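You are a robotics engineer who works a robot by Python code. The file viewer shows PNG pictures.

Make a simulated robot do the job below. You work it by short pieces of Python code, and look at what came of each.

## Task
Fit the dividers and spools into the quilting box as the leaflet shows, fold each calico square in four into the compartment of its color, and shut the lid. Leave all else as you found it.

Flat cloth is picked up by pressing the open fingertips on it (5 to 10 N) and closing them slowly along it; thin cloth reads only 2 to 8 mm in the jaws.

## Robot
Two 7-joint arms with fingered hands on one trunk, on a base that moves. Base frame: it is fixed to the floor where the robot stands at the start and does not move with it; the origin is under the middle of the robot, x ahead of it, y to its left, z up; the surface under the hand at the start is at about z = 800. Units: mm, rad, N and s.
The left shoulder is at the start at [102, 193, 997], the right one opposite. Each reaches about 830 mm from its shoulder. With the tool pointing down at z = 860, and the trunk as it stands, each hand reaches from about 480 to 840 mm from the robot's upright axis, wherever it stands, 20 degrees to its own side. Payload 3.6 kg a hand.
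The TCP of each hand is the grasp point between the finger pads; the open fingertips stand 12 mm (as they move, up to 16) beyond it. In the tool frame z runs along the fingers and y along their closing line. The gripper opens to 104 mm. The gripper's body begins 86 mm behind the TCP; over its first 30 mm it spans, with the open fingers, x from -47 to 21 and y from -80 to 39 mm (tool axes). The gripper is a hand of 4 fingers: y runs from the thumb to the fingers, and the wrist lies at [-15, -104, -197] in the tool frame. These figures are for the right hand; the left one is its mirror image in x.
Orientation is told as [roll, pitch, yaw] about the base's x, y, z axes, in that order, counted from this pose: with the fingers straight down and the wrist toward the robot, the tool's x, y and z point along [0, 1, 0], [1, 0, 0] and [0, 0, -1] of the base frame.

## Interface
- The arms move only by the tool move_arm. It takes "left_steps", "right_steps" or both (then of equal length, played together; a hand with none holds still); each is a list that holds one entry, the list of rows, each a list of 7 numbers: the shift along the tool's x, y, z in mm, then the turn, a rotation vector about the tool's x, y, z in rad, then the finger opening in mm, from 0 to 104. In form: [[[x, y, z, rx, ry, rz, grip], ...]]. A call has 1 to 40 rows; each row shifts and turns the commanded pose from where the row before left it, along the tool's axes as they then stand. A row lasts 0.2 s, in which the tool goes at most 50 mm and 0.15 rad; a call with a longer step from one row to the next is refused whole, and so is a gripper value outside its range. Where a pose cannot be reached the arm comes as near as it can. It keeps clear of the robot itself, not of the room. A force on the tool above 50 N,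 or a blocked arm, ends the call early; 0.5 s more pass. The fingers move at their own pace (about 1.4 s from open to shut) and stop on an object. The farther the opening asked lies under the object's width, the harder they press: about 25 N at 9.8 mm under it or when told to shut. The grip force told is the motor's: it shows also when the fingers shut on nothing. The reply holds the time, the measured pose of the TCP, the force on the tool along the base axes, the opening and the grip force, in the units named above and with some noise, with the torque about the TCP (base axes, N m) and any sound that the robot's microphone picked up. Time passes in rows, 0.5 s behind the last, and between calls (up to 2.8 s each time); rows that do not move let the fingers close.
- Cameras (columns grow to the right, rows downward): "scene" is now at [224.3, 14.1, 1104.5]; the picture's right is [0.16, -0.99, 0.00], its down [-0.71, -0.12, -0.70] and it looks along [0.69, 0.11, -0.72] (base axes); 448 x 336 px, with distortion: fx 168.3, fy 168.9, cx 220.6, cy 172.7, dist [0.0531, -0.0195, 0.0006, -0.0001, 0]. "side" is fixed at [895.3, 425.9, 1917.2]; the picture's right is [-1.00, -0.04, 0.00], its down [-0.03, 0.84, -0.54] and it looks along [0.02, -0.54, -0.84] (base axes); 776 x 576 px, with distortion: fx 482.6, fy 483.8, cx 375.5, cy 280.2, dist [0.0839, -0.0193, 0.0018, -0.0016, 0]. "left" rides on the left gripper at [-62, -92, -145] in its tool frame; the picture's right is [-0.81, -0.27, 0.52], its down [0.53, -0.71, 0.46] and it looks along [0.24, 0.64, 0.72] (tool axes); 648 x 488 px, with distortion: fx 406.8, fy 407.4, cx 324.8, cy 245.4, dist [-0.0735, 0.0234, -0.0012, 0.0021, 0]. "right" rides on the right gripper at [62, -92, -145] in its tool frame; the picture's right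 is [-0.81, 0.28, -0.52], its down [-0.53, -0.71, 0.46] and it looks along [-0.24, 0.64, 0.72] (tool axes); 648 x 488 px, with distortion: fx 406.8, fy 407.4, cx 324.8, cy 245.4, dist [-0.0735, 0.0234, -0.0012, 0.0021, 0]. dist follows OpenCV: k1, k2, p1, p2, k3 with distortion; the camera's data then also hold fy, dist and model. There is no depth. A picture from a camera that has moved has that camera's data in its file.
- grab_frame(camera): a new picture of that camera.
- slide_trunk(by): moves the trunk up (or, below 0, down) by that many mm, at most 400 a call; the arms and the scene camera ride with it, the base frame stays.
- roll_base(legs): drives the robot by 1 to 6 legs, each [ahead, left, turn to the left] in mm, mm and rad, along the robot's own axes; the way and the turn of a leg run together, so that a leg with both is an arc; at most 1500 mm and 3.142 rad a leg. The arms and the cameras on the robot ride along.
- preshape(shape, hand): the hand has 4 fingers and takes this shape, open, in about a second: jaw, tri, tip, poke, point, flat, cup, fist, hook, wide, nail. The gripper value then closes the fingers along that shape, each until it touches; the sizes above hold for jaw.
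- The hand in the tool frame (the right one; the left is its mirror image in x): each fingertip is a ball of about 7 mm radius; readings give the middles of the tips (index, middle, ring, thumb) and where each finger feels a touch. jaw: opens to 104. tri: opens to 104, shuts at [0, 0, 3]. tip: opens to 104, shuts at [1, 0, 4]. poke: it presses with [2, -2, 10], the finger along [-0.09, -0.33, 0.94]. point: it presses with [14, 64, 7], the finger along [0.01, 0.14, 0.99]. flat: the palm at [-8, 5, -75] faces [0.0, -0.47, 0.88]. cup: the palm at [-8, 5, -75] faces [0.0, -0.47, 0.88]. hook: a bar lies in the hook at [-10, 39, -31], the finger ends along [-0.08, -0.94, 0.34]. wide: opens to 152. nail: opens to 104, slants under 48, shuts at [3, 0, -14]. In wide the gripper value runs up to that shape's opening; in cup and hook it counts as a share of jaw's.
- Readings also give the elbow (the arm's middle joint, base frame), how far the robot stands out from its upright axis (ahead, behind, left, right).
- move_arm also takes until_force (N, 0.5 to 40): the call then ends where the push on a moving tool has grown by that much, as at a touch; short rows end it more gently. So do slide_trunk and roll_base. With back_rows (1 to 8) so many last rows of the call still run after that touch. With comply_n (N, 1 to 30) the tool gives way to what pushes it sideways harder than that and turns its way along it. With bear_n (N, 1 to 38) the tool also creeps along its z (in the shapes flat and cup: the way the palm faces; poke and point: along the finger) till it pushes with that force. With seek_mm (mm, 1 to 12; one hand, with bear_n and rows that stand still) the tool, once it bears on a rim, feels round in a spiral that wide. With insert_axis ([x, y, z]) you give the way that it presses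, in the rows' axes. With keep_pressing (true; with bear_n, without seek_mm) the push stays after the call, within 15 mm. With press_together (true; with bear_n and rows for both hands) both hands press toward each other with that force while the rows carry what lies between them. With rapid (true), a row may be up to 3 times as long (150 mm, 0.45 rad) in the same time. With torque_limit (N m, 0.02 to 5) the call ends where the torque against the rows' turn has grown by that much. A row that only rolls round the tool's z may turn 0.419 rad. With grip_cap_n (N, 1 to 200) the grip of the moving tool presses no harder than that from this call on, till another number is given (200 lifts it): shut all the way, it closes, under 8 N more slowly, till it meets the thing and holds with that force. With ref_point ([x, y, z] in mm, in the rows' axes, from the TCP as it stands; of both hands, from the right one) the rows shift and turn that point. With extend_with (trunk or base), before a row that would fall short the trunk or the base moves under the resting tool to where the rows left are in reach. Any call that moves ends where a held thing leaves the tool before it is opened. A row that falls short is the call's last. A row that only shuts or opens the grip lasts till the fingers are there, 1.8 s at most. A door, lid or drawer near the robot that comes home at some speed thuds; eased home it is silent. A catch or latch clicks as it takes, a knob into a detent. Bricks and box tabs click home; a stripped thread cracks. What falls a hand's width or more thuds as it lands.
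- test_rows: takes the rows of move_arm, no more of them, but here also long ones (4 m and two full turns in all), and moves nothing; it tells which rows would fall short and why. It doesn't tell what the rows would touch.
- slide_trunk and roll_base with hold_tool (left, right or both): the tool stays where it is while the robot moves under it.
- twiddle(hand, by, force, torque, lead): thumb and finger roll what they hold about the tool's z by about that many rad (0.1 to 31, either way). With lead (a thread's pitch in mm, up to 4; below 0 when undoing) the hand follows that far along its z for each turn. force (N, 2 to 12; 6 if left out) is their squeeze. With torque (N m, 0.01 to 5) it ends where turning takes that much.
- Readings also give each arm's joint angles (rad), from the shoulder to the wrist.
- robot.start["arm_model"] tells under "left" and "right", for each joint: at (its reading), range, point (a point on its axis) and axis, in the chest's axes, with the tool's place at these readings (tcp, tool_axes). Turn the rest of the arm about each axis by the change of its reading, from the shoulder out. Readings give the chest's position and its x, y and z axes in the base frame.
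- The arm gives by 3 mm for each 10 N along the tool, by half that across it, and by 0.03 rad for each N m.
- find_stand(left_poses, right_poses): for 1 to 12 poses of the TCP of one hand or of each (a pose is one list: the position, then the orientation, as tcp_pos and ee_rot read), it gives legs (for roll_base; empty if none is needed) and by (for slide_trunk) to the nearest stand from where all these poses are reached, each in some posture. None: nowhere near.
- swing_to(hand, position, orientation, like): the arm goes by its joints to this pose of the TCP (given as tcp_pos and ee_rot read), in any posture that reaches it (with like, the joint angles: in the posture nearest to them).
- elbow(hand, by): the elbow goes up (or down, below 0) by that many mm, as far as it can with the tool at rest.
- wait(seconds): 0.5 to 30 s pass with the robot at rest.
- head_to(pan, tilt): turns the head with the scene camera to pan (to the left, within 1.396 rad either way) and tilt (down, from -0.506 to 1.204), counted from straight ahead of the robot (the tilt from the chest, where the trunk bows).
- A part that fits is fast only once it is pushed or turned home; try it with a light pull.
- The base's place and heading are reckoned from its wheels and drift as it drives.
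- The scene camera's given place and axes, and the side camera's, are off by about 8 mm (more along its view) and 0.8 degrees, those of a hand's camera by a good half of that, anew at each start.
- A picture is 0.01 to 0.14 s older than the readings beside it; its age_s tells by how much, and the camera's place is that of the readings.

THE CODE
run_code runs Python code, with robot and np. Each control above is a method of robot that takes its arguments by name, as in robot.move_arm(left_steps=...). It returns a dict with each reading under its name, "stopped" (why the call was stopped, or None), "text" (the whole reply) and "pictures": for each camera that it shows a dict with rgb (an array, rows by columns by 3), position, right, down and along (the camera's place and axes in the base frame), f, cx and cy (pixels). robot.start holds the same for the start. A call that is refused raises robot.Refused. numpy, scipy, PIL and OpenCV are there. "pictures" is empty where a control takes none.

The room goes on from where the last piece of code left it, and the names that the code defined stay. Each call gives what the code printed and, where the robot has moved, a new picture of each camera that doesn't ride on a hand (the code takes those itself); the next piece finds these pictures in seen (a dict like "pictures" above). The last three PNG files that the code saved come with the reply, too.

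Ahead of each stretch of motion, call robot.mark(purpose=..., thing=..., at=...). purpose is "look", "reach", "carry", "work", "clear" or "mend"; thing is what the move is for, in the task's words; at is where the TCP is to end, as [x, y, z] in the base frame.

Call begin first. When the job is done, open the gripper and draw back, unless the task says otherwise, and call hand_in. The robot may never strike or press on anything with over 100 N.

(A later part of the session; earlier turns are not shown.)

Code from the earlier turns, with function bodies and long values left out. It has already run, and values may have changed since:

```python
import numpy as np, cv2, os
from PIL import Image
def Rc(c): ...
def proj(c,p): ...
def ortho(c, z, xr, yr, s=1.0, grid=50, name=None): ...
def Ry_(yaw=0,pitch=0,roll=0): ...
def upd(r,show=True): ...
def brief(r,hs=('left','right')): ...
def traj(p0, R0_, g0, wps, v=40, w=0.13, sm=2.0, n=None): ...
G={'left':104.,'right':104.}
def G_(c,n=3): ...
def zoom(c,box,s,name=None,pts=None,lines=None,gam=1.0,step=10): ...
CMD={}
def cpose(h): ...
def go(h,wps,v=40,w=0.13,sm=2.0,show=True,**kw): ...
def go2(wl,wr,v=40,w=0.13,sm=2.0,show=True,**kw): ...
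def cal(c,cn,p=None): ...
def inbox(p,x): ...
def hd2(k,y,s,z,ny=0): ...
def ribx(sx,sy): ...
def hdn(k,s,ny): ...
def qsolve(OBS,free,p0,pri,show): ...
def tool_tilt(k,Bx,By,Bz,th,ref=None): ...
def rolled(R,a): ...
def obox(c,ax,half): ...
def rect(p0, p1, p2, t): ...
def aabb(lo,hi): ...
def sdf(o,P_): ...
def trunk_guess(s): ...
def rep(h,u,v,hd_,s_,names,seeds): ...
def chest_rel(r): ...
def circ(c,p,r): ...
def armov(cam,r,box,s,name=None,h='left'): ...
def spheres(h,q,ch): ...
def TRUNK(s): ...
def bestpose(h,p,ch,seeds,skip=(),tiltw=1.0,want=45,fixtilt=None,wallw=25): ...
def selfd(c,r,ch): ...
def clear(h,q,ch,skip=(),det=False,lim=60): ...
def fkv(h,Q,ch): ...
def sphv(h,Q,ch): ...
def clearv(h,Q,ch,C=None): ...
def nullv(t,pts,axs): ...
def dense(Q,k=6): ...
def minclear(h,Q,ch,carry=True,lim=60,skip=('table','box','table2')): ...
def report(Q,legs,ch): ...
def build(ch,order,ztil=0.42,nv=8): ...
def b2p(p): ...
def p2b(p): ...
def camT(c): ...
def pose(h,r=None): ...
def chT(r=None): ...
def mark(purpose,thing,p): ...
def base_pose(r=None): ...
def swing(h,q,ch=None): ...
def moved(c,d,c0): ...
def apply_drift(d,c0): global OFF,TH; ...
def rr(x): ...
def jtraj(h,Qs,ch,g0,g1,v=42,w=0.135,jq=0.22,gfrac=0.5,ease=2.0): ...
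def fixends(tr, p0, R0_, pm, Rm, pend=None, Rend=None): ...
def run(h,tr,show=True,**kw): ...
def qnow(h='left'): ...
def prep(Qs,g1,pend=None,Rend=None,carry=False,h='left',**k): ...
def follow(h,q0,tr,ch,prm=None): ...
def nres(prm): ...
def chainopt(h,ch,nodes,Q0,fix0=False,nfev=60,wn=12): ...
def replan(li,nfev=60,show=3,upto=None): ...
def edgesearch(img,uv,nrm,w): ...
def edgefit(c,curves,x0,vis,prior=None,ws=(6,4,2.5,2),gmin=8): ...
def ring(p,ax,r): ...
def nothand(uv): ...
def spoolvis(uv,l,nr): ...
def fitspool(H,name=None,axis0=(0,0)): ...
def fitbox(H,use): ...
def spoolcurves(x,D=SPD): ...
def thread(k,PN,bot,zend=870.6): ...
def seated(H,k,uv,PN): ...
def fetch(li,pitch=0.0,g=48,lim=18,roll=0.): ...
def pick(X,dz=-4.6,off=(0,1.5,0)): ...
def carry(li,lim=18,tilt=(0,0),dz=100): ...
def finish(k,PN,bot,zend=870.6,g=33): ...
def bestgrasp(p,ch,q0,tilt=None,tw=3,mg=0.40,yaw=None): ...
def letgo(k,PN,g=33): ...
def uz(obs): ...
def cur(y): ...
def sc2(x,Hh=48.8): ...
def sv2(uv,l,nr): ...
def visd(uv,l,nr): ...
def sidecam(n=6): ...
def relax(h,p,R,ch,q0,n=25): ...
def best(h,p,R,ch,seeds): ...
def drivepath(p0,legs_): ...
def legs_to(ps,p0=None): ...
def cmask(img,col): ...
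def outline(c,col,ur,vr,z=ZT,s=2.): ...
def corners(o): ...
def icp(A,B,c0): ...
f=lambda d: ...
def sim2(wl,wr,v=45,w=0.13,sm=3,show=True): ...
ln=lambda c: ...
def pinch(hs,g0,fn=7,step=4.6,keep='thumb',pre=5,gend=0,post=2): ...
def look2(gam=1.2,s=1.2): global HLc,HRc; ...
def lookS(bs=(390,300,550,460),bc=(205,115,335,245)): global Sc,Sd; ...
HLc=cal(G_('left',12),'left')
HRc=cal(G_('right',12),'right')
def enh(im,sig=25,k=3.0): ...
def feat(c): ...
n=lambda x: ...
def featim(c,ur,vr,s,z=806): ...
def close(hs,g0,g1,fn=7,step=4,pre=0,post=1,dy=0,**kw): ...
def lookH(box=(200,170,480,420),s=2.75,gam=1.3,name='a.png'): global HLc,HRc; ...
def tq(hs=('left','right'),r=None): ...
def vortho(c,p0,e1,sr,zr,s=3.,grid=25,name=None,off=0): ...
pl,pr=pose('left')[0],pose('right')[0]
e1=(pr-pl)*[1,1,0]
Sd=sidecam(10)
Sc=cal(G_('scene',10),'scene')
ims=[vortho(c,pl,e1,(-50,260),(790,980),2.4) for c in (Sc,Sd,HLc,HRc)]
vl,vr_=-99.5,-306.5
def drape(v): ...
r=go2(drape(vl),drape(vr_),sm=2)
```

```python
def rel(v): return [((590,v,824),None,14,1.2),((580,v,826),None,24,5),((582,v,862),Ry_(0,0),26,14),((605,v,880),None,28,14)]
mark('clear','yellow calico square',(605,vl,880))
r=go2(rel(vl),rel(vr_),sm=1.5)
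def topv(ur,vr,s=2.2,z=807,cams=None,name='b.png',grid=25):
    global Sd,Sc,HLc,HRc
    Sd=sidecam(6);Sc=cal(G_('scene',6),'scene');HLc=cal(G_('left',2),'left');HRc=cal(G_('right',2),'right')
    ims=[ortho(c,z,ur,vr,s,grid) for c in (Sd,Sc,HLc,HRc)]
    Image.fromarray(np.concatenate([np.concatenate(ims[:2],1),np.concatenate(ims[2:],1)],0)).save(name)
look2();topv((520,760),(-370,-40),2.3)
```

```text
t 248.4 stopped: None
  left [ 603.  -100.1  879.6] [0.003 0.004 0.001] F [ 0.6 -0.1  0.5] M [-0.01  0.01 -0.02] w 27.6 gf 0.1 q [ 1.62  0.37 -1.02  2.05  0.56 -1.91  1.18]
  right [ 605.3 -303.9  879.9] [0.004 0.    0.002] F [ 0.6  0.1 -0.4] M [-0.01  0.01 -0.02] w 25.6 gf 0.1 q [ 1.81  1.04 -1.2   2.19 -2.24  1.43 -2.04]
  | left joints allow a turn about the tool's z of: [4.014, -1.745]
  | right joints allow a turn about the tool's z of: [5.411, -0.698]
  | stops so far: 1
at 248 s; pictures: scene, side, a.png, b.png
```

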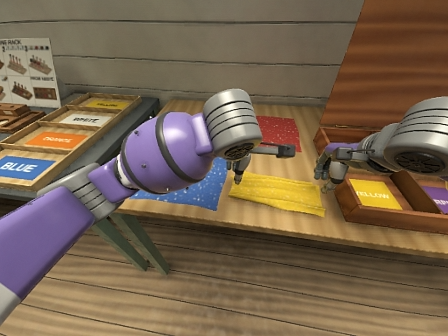

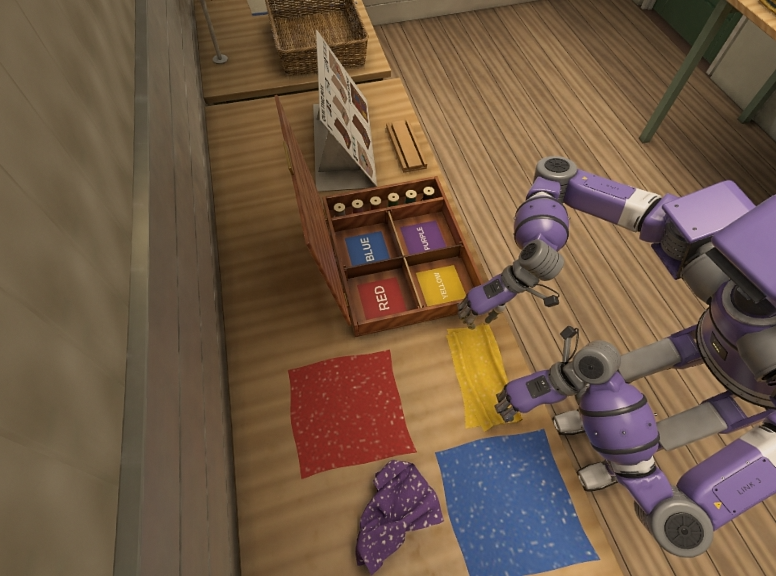

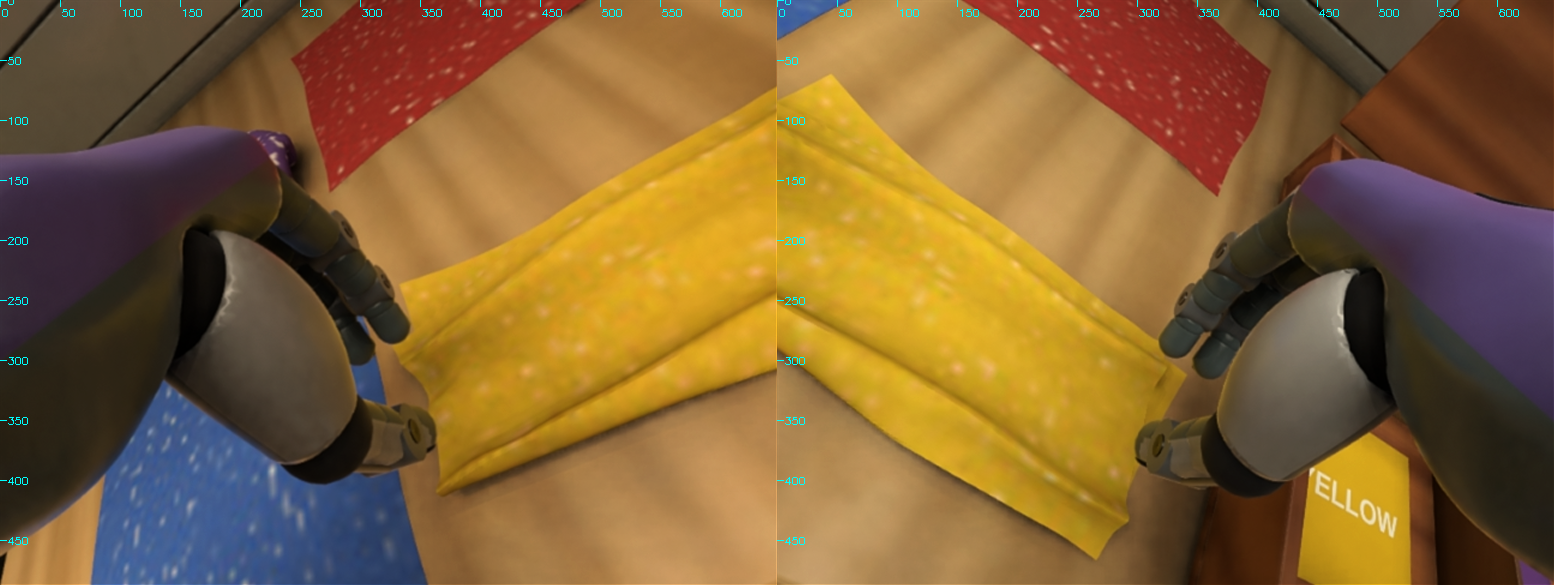

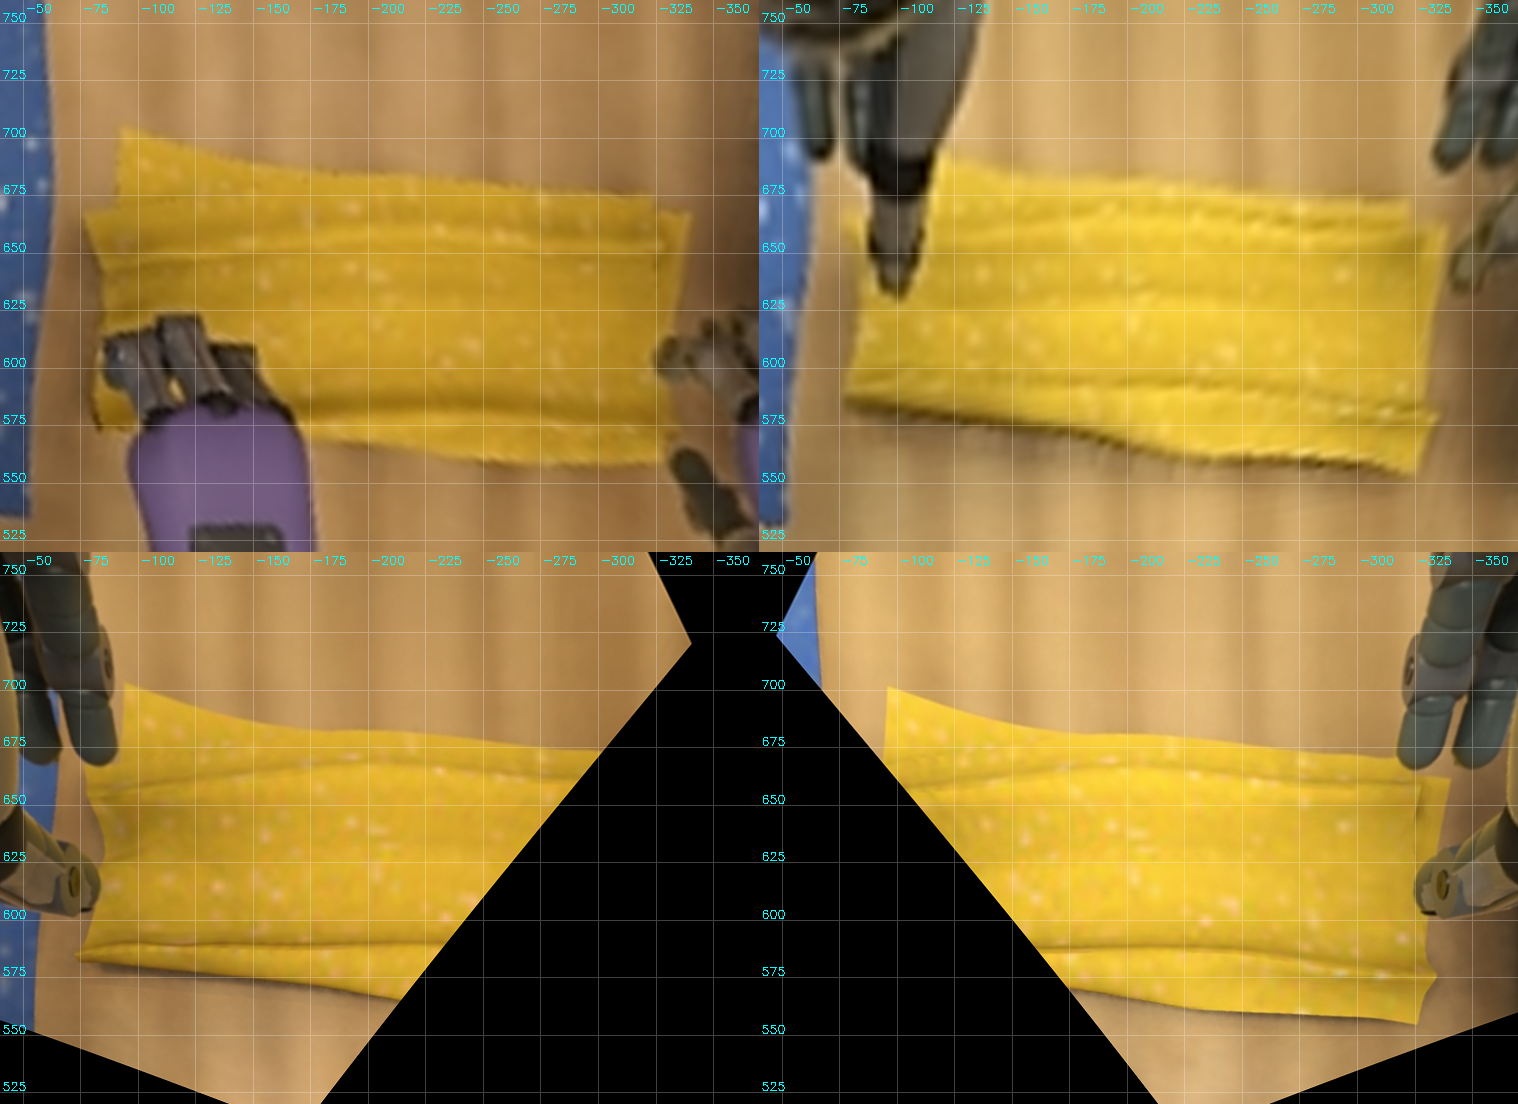

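```python
def stroke(h,d,n,fn=1.5,pre=4,g=None,**kw):
    p,R=cpose(h);g=G[h] if g is None else g;s=R.T@np.array(d,float)/n
    rows=[[0,0,0,0,0,0,g]]*pre+[[float(s[0]),float(s[1]),float(s[2]),0,0,0,g]]*n
    r=robot.move_arm(**{h+'_steps':[rows]},bear_n=fn,**kw);upd(r,False);CMD.pop(h,None);brief(r,(h,));return r
Rs=Ry_(0,0.2);tipoff=Rs@np.array([2,21,11.])
P=np.array([659,-101,812.])-tipoff;print(P)
mark('mend','yellow calico square',P+[30,0,-5])
r=go('left',[(P+[-6,0,14],Rs,None),(P,None,None,10)],v=25,sm=1.5)
r=stroke('left',(30,-3,0),6,fn=1.5);tq(('left',))
p,R=cpose('left')
r=go('left',[(p+[0,0,14],None,None,10),(p+[-25,30,60],Ry_(0,0),None,25)],sm=1.5)
look2();topv((520,760),(-370,-40),2.3)
```

```text
[ 640.604 -103.     826.953]
t 249.8 stopped: None
  left [ 638.6 -100.5  824.9] [-0.002  0.201 -0.003] F [-0.5  0.5  0.1] M [0.01 0.01 0.  ] w 27.7 gf 0.1 q [ 1.6   0.32 -1.    1.73  0.65 -1.77  1.03]
  | left joints allow a turn about the tool's z of: [2.269, -1.92]
  | stops so far: 1
t 252.3 stopped: None
  left [ 665.9 -105.2  818.6] [-0.003  0.2   -0.004] F [-0.5 -0.9 -0.2] M [-0.03 -0.01  0.02] w 27.7 gf 0.0 q [ 1.62  0.28 -1.    1.59  0.64 -1.7   0.97]
  | left joints allow a turn about the tool's z of: [1.92, -1.571]
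  | stops so far: 1
   left tool F [-0.9 -0.4  0.3] M [-0.01 -0.04 -0.01] cop y,x -55.1 91.8 pitch 0.2 z 818.6
t 254.0 stopped: None
  left [642.5 -74.1 878.5] [ 0.004 -0.003  0.001] F [ 0.1 -0.   0.2] M [-0.03 -0.    0.  ] w 27.7 gf 0.0 q [ 1.62  0.42 -0.96  1.95  0.56 -1.81  1.06]
  | left joints allow a turn about the tool's z of: [3.665, -2.094]
  | stops so far: 1
at 254 s; pictures: scene, side, a.png, b.png
```

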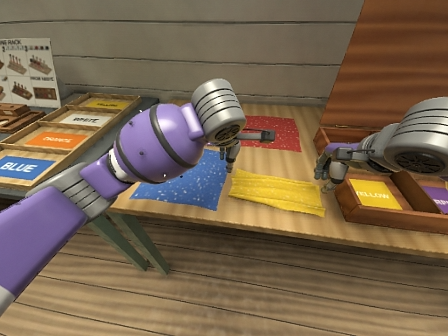

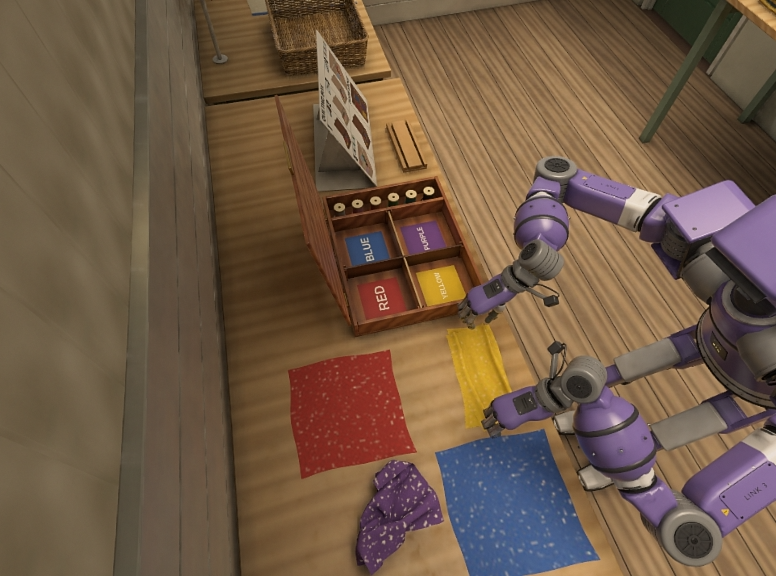

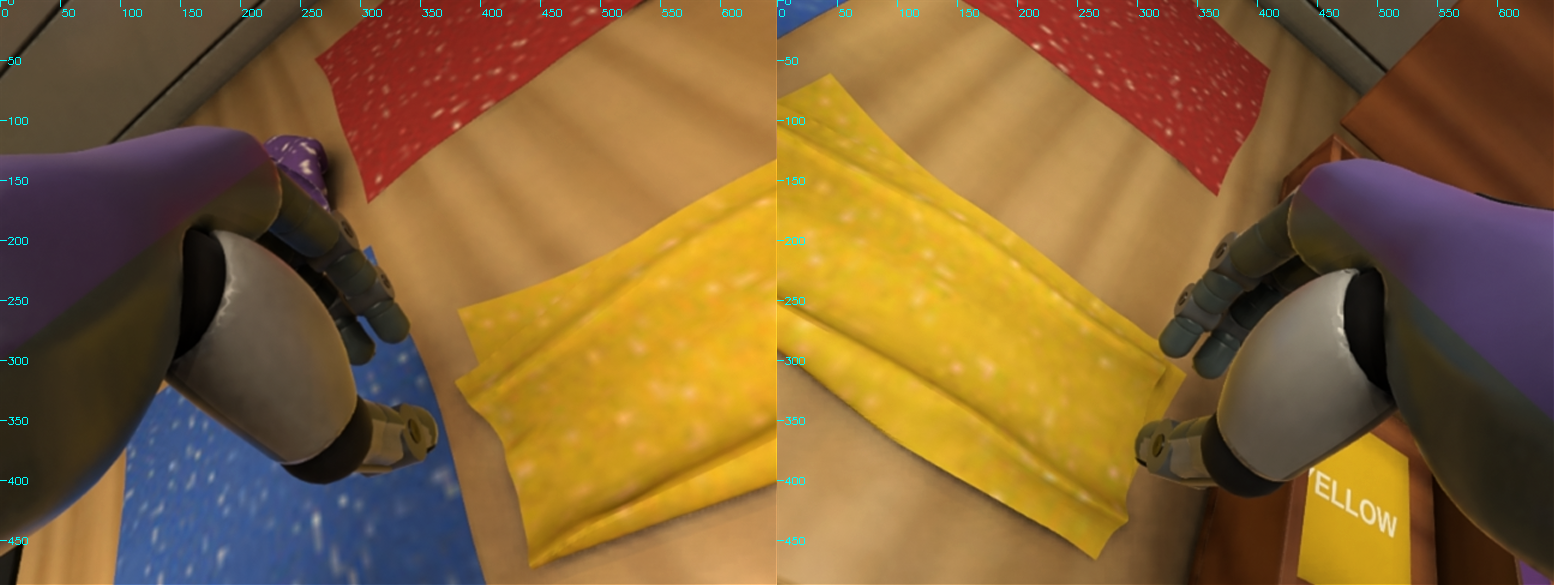

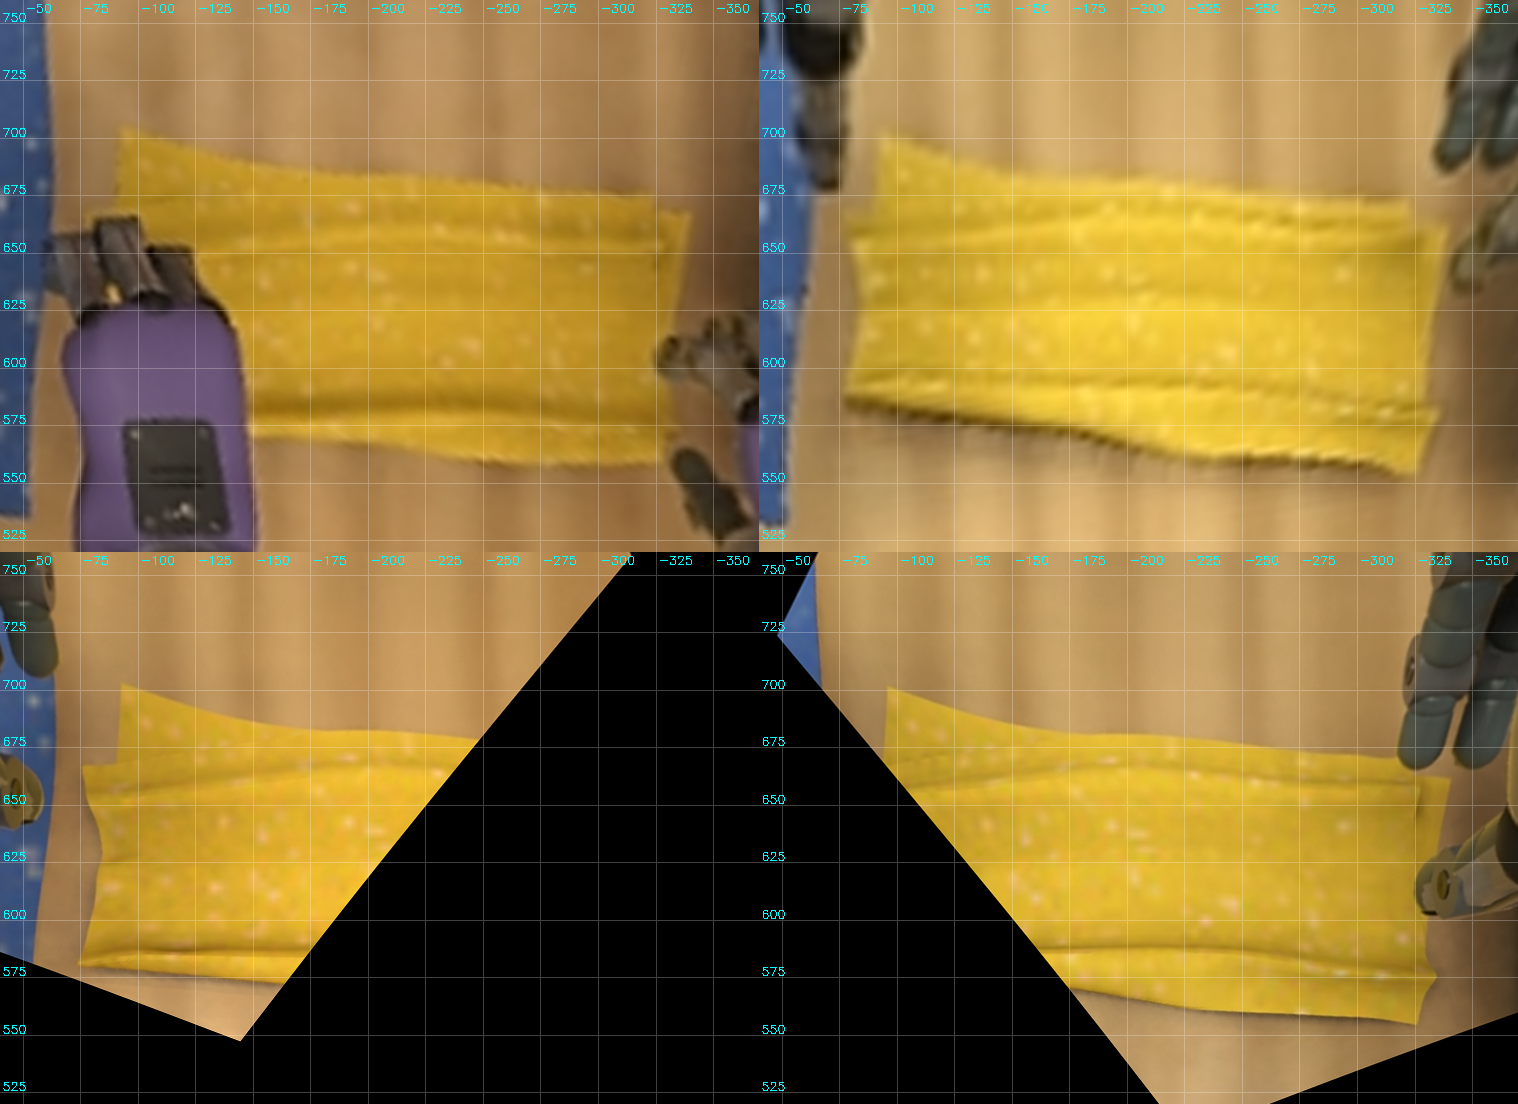

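```python
P=np.array([660,-101,803.5])-tipoff+[1.5,0,1.5];print(P)
mark('mend','yellow calico square',P+[28,-12,-3])
r=go('left',[(P+[0,0,16],Rs,None),(P,None,None,10)],v=25,sm=1.5)
r=stroke('left',(28,-12,0),6,fn=2.5,pre=4);tq(('left',))
p,R=cpose('left')
r=go('left',[(p+[0,0,14],None,None,10),(p+[-25,40,60],Ry_(0,0),None,25)],sm=1.5)
look2();topv((520,760),(-370,-40),2.3)
```

```text
[ 643.104 -103.     819.953]
t 255.5 stopped: None
  left [ 644.1 -103.1  819.8] [ 0.006  0.202 -0.   ] F [-1.   0.7  1.4] M [-0.02  0.01 -0.03] w 27.7 gf 0.0 q [ 1.6   0.3  -1.    1.7   0.64 -1.76  1.02]
  | left joints allow a turn about the tool's z of: [2.269, -1.745]
  | stops so far: 1
t 258.0 stopped: None
  left [ 670.9 -115.7  816. ] [ 0.004  0.197 -0.002] F [-1.9  0.2  5.2] M [-0.01 -0.07 -0.01] w 27.7 gf 0.0 q [ 1.63  0.24 -1.01  1.55  0.62 -1.69  0.97]
  | left joints allow a turn about the tool's z of: [1.92, -1.571]
  | stops so far: 1
   left tool F [ 0.3 -2.9 -4.7] M [-0.07 -0.01  0.01] cop y,x 22.2 -2.3 pitch 0.197 z 816.0
t 259.6 stopped: None
  left [644.8 -74.4 874.4] [-0.002 -0.004  0.002] F [ 0.3 -0.3  0.9] M [ 0.   -0.02  0.  ] w 28.2 gf 0.0 q [ 1.61  0.42 -0.96  1.94  0.55 -1.79  1.05]
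  | left joints allow a turn about the tool's z of: [3.491, -2.443]
  | stops so far: 1
at 260 s; pictures: scene, side, a.png, b.png
```

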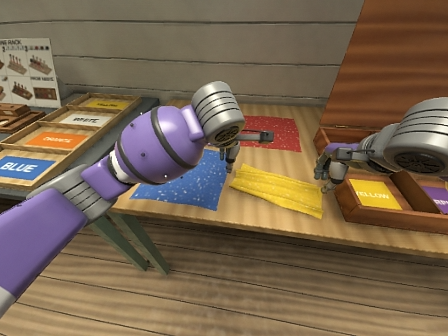

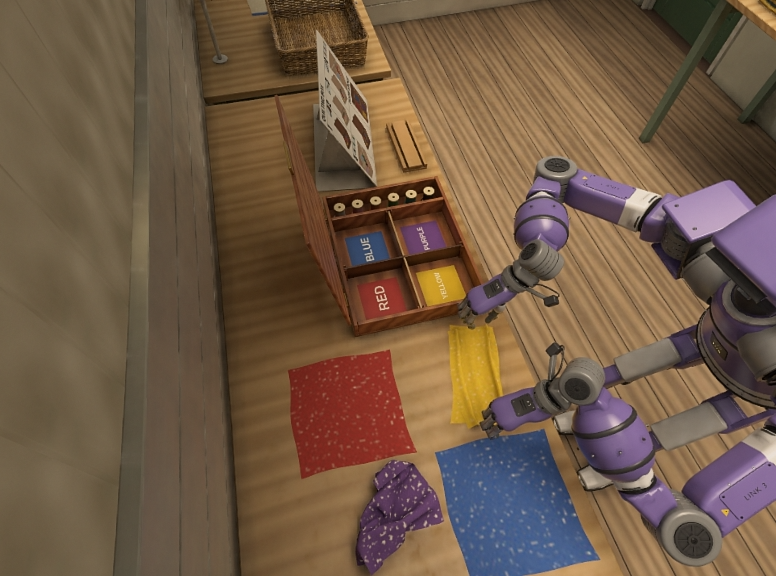

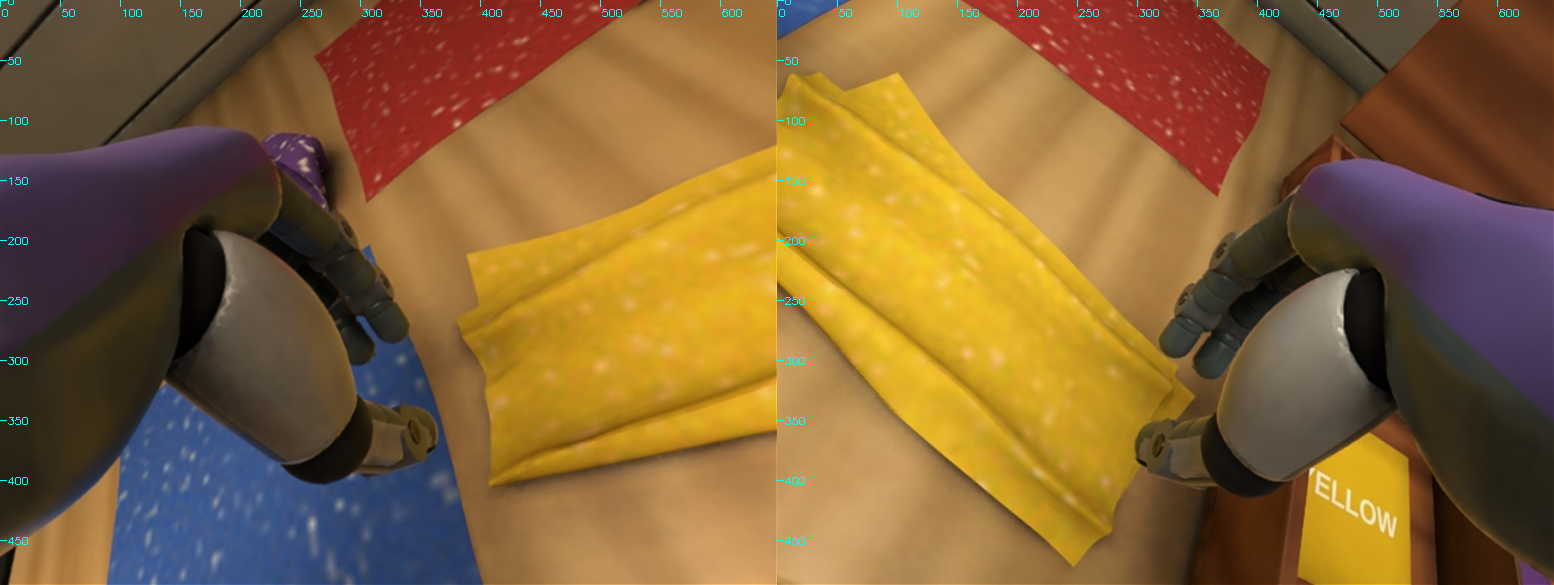

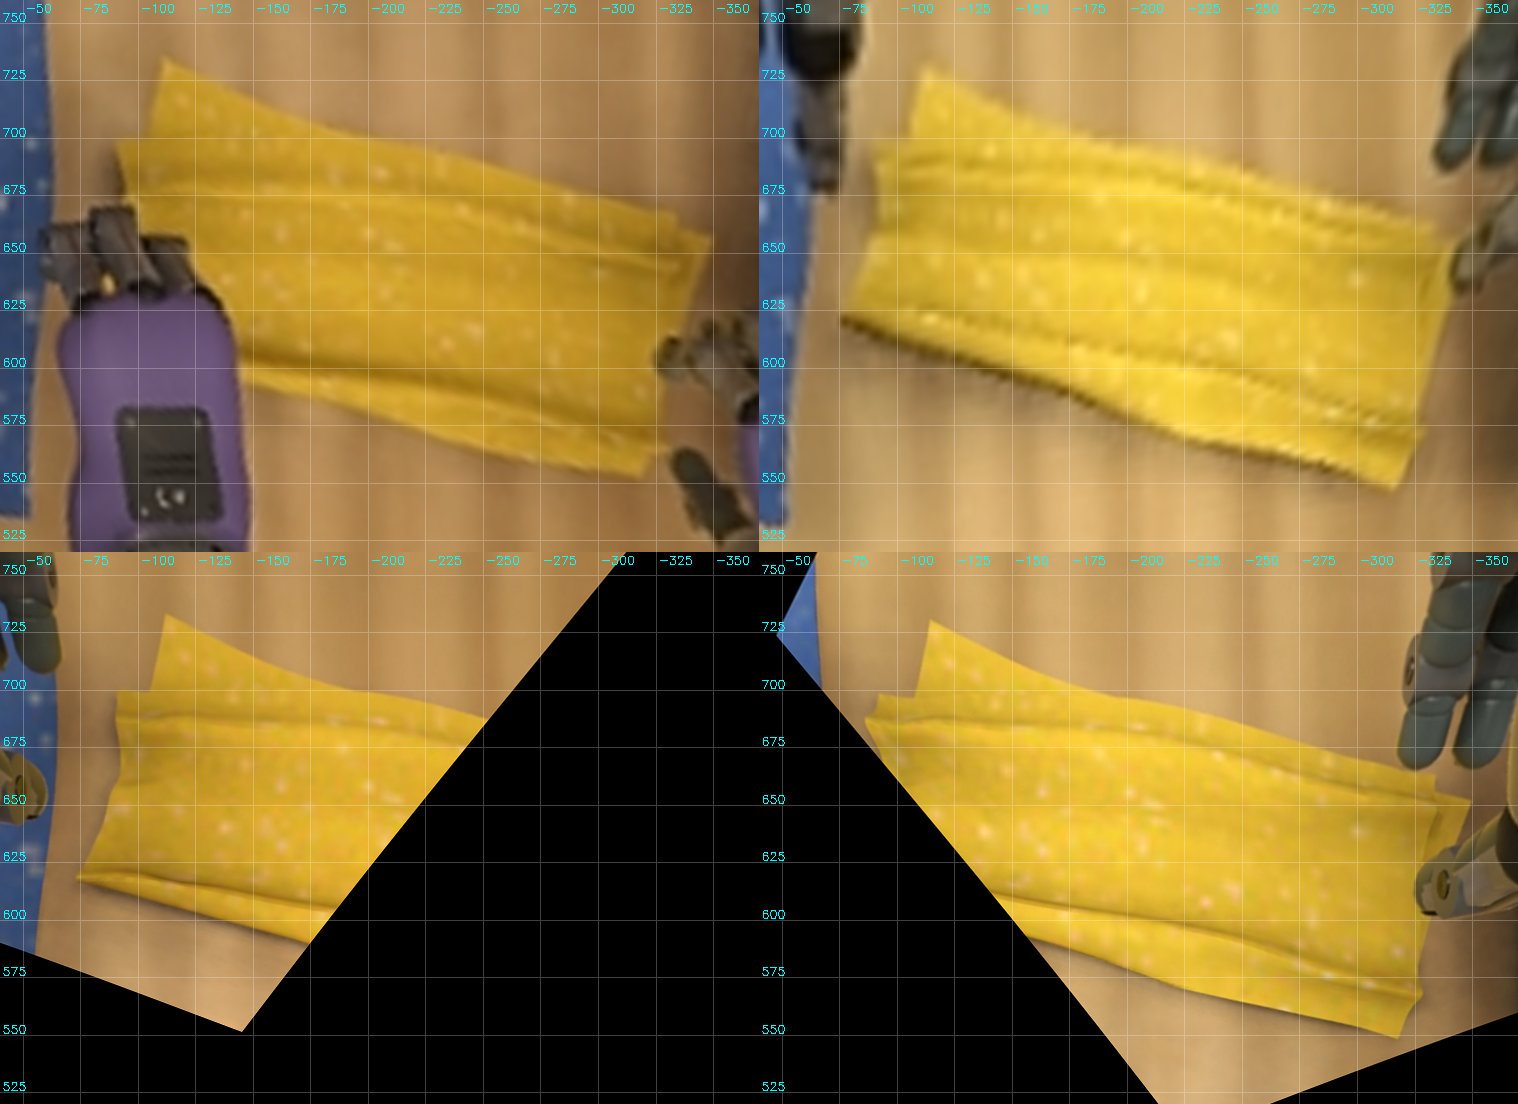

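```python
R2=Ry_(-1.78,0.0);P2=np.array([630,-208,819.])
wl=[((655,40,905),None,None),((663,168,880),Ry_(0),30)]
wr=[((612,-280,895),Ry_(-0.6),None),(P2+[0,0,42],R2,32)]
o=sim2(wl,wr,v=40,w=0.14,sm=2)
Qd,e=follow('right',o['right'][-1],traj(P2+[0,0,42],R2,30,[(P2-[0,0,8],None,None),(P2+[0,0,140],None,None),((643,-400,1000),Ry_(-1.571),None),((643,-400,950),None,None),((643,-500,835),None,None)],v=25),chT());print(minclear('right',Qd,chT(),False,60),e,Qd[-1].round(2))
```

```text
left 15 rows {'marg': 0.24} err 0.0 [ 1.61  1.1  -0.91  1.91  0.98 -1.3   0.72]
right 15 rows {'box': (59, 0, 1), 'marg': 0.07} err 0.3 [ 2.49  0.09 -2.2   1.34 -1.26  1.72 -0.32]
arm-arm 45 ['every row is in reach', 'left fingertips at the last pose, as now bent (base frame): [[597.0, 331.0, 873.0], [593.0, 347.0, 873.0], [588.0, 363.0, 877.0], [556.0, 325.0, 874.0]]', 'right fingertips at the last pose, as now bent (base frame): [[658.0, -58.0, 857.0], [641.0, -60.0, 857.0], [624.0, -62.0, 861.0], [649.0, -18.0, 858.0]]']
{'table': (46, 2, 1), 'box': (-4, 25, 1), 'marg': 0.17} 0.026257014261944312 [ 2.45  0.85 -2.18  1.57 -1.88  1.6  -0.86]
at 260 s; pictures: scene, side
```

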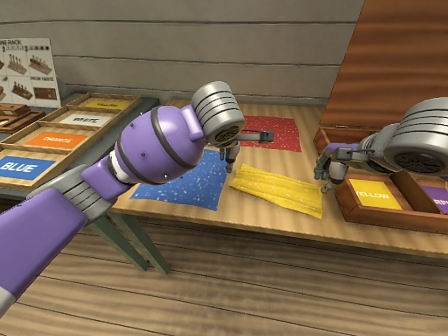

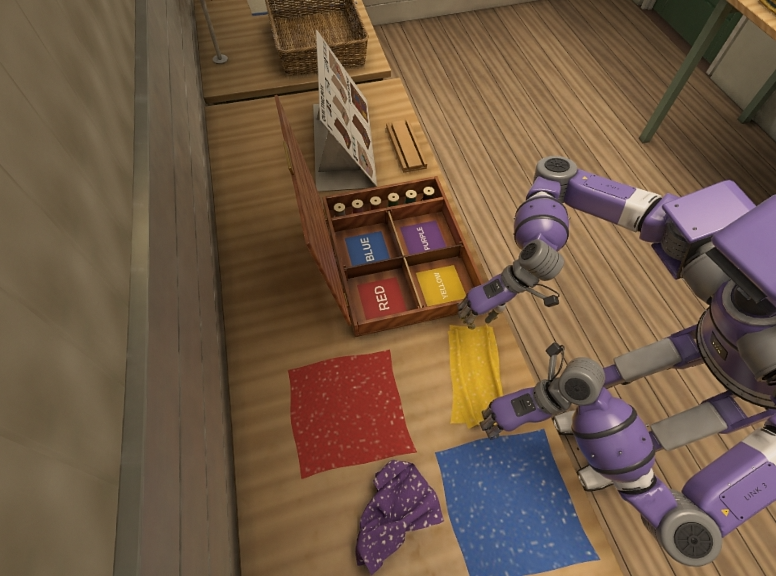

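```python
mark('reach','yellow calico square',P2-[0,0,7])
r=go2(wl,wr,v=40,w=0.14,sm=2)
look2();topv((520,760),(-370,-40),2.3)
```

```text
t 263.1 stopped: None
  left [661.8 168.6 876.8] [-0.    -0.001  0.002] F [0.1 0.7 0.1] M [0.   0.01 0.01] w 30.0 gf 0.1 q [ 1.42  1.02 -0.66  1.91  0.91 -1.41  0.65]
  right [ 629.7 -206.2  860. ] [-0.001  0.    -1.778] F [-0.5 -0.4 -0.4] M [-0.06  0.01  0.01] w 30.1 gf 0.0 q [ 2.28  0.19 -1.86  1.34 -1.56  1.97 -0.28]
  | left joints allow a turn about the tool's z of: [3.142, -2.618]
  | right joints allow a turn about the tool's z of: [3.491, -2.618]
  | stops so far: 1
at 263 s; pictures: scene, side, a.png, b.png
```

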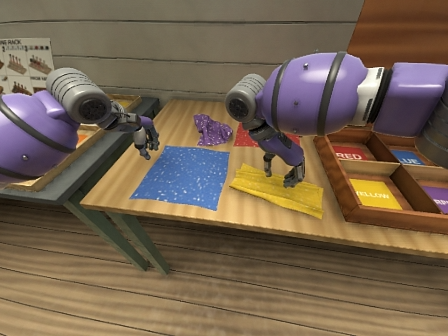

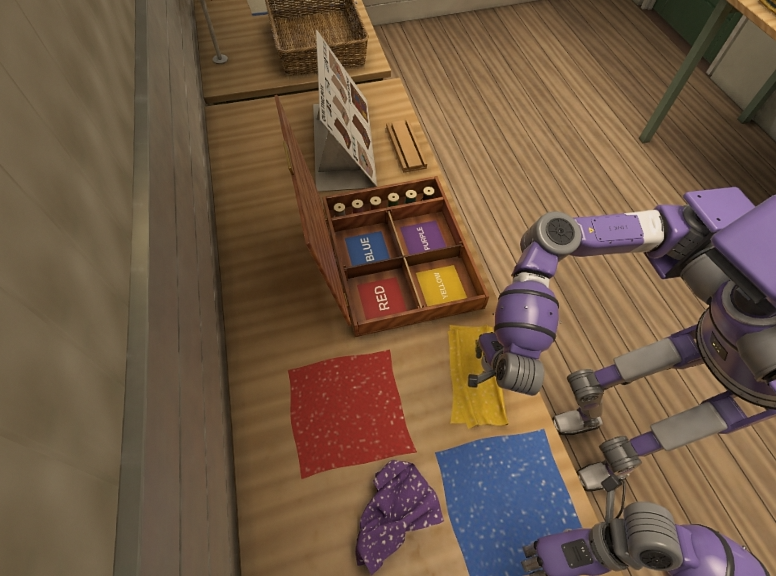

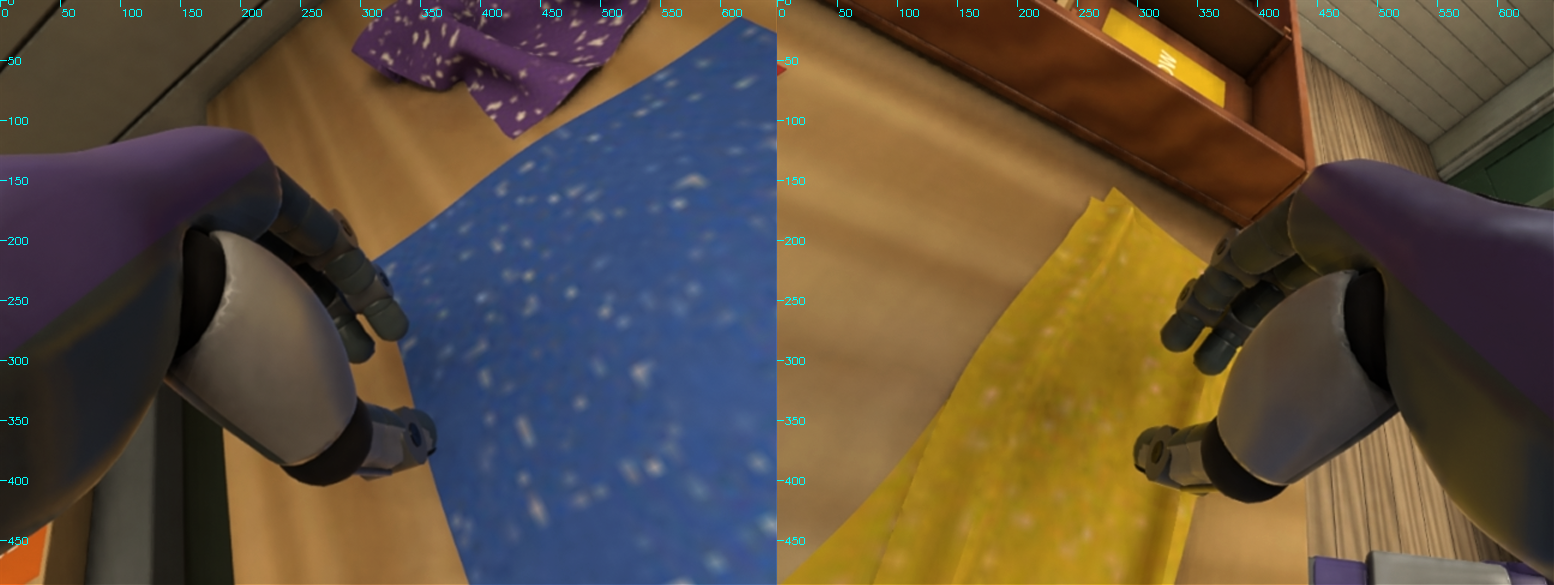

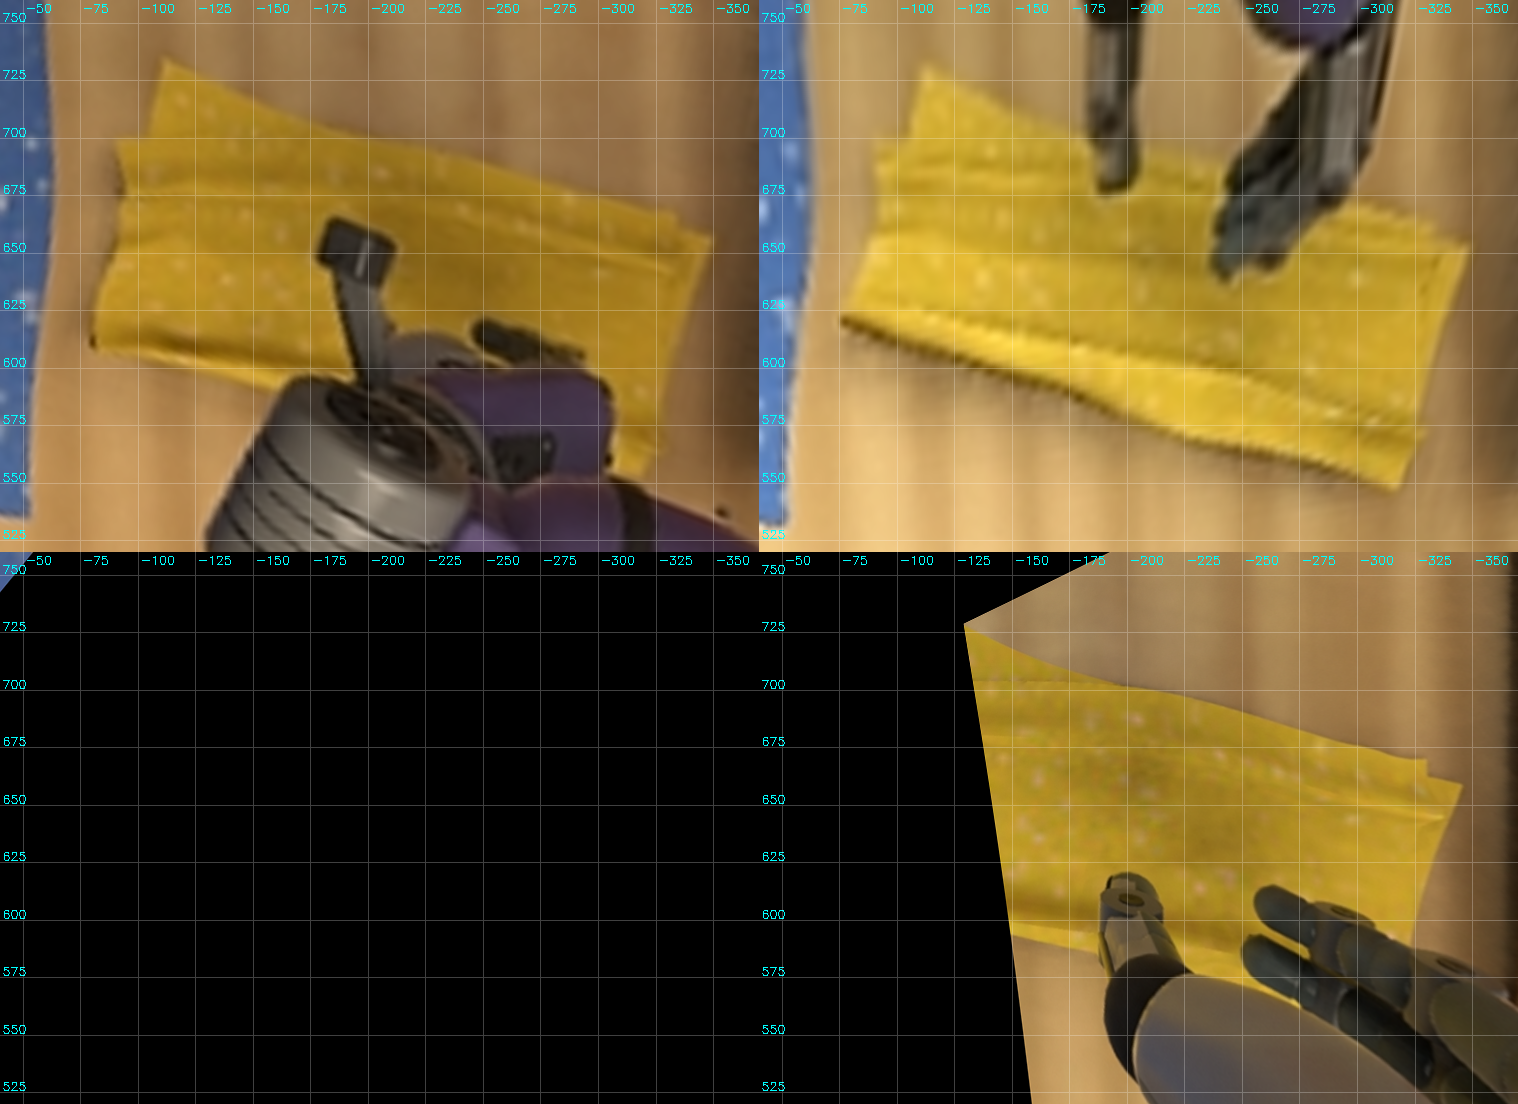

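```python
r=go('right',[(np.r_[P2[:2]+[1,-1],818],None,None)],v=20,sm=1.5)
mark('work','yellow calico square',P2-[0,0,8])
r=close(('right',),32,8,fn=7,step=4,pre=4,keep_pressing=True,grip_cap_n=8);tq(('right',))
def look1(h,box=(0,0,648,488),s=1.6,name='a.png',gam=1.2):
    global HLc,HRc
    c=cal(G_(h,2),h)
    if h=='left': HLc=c
    else: HRc=c
    return zoom(c,box,s,name,step=50,gam=gam)
look1('right');topv((520,760),(-370,-40),2.3)
```

```text
t 264.3 stopped: None
  right [ 632.2 -206.7  819. ] [ 0.002 -0.002 -1.776] F [ 0.2  0.1 -0.1] M [ 0.01  0.01 -0.01] w 30.1 gf 0.1 q [ 2.28  0.14 -2.01  1.31 -1.5   1.82 -0.27]
  | right joints allow a turn about the tool's z of: [3.491, -2.443]
  | stops so far: 1
t 267.4 stopped: None
  right [ 632.6 -206.7  810.8] [ 0.005 -0.004 -1.779] F [-0.4 -0.1  5.6] M [-0.1  -0.04  0.  ] w 13.8 gf 7.5 q [ 2.26  0.14 -2.02  1.3  -1.51  1.82 -0.27]
  | right joints allow a turn about the tool's z of: [3.491, -2.443]
  | stops so far: 1
  tips right [[4.2, 11.4, 3.3], [-10.7, 11.0, 3.1], [-27.5, 10.5, -0.6], [0.5, -7.4, 0.1]] mean F [0.01, -0.76, 5.17]
   right tool F [-0.4  0.2 -5.6] M [-0.08  0.06 -0.  ] cop y,x 14.8 12.2 pitch -0.004 z 810.8
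at 268 s; pictures: scene, side, a.png, b.png
```

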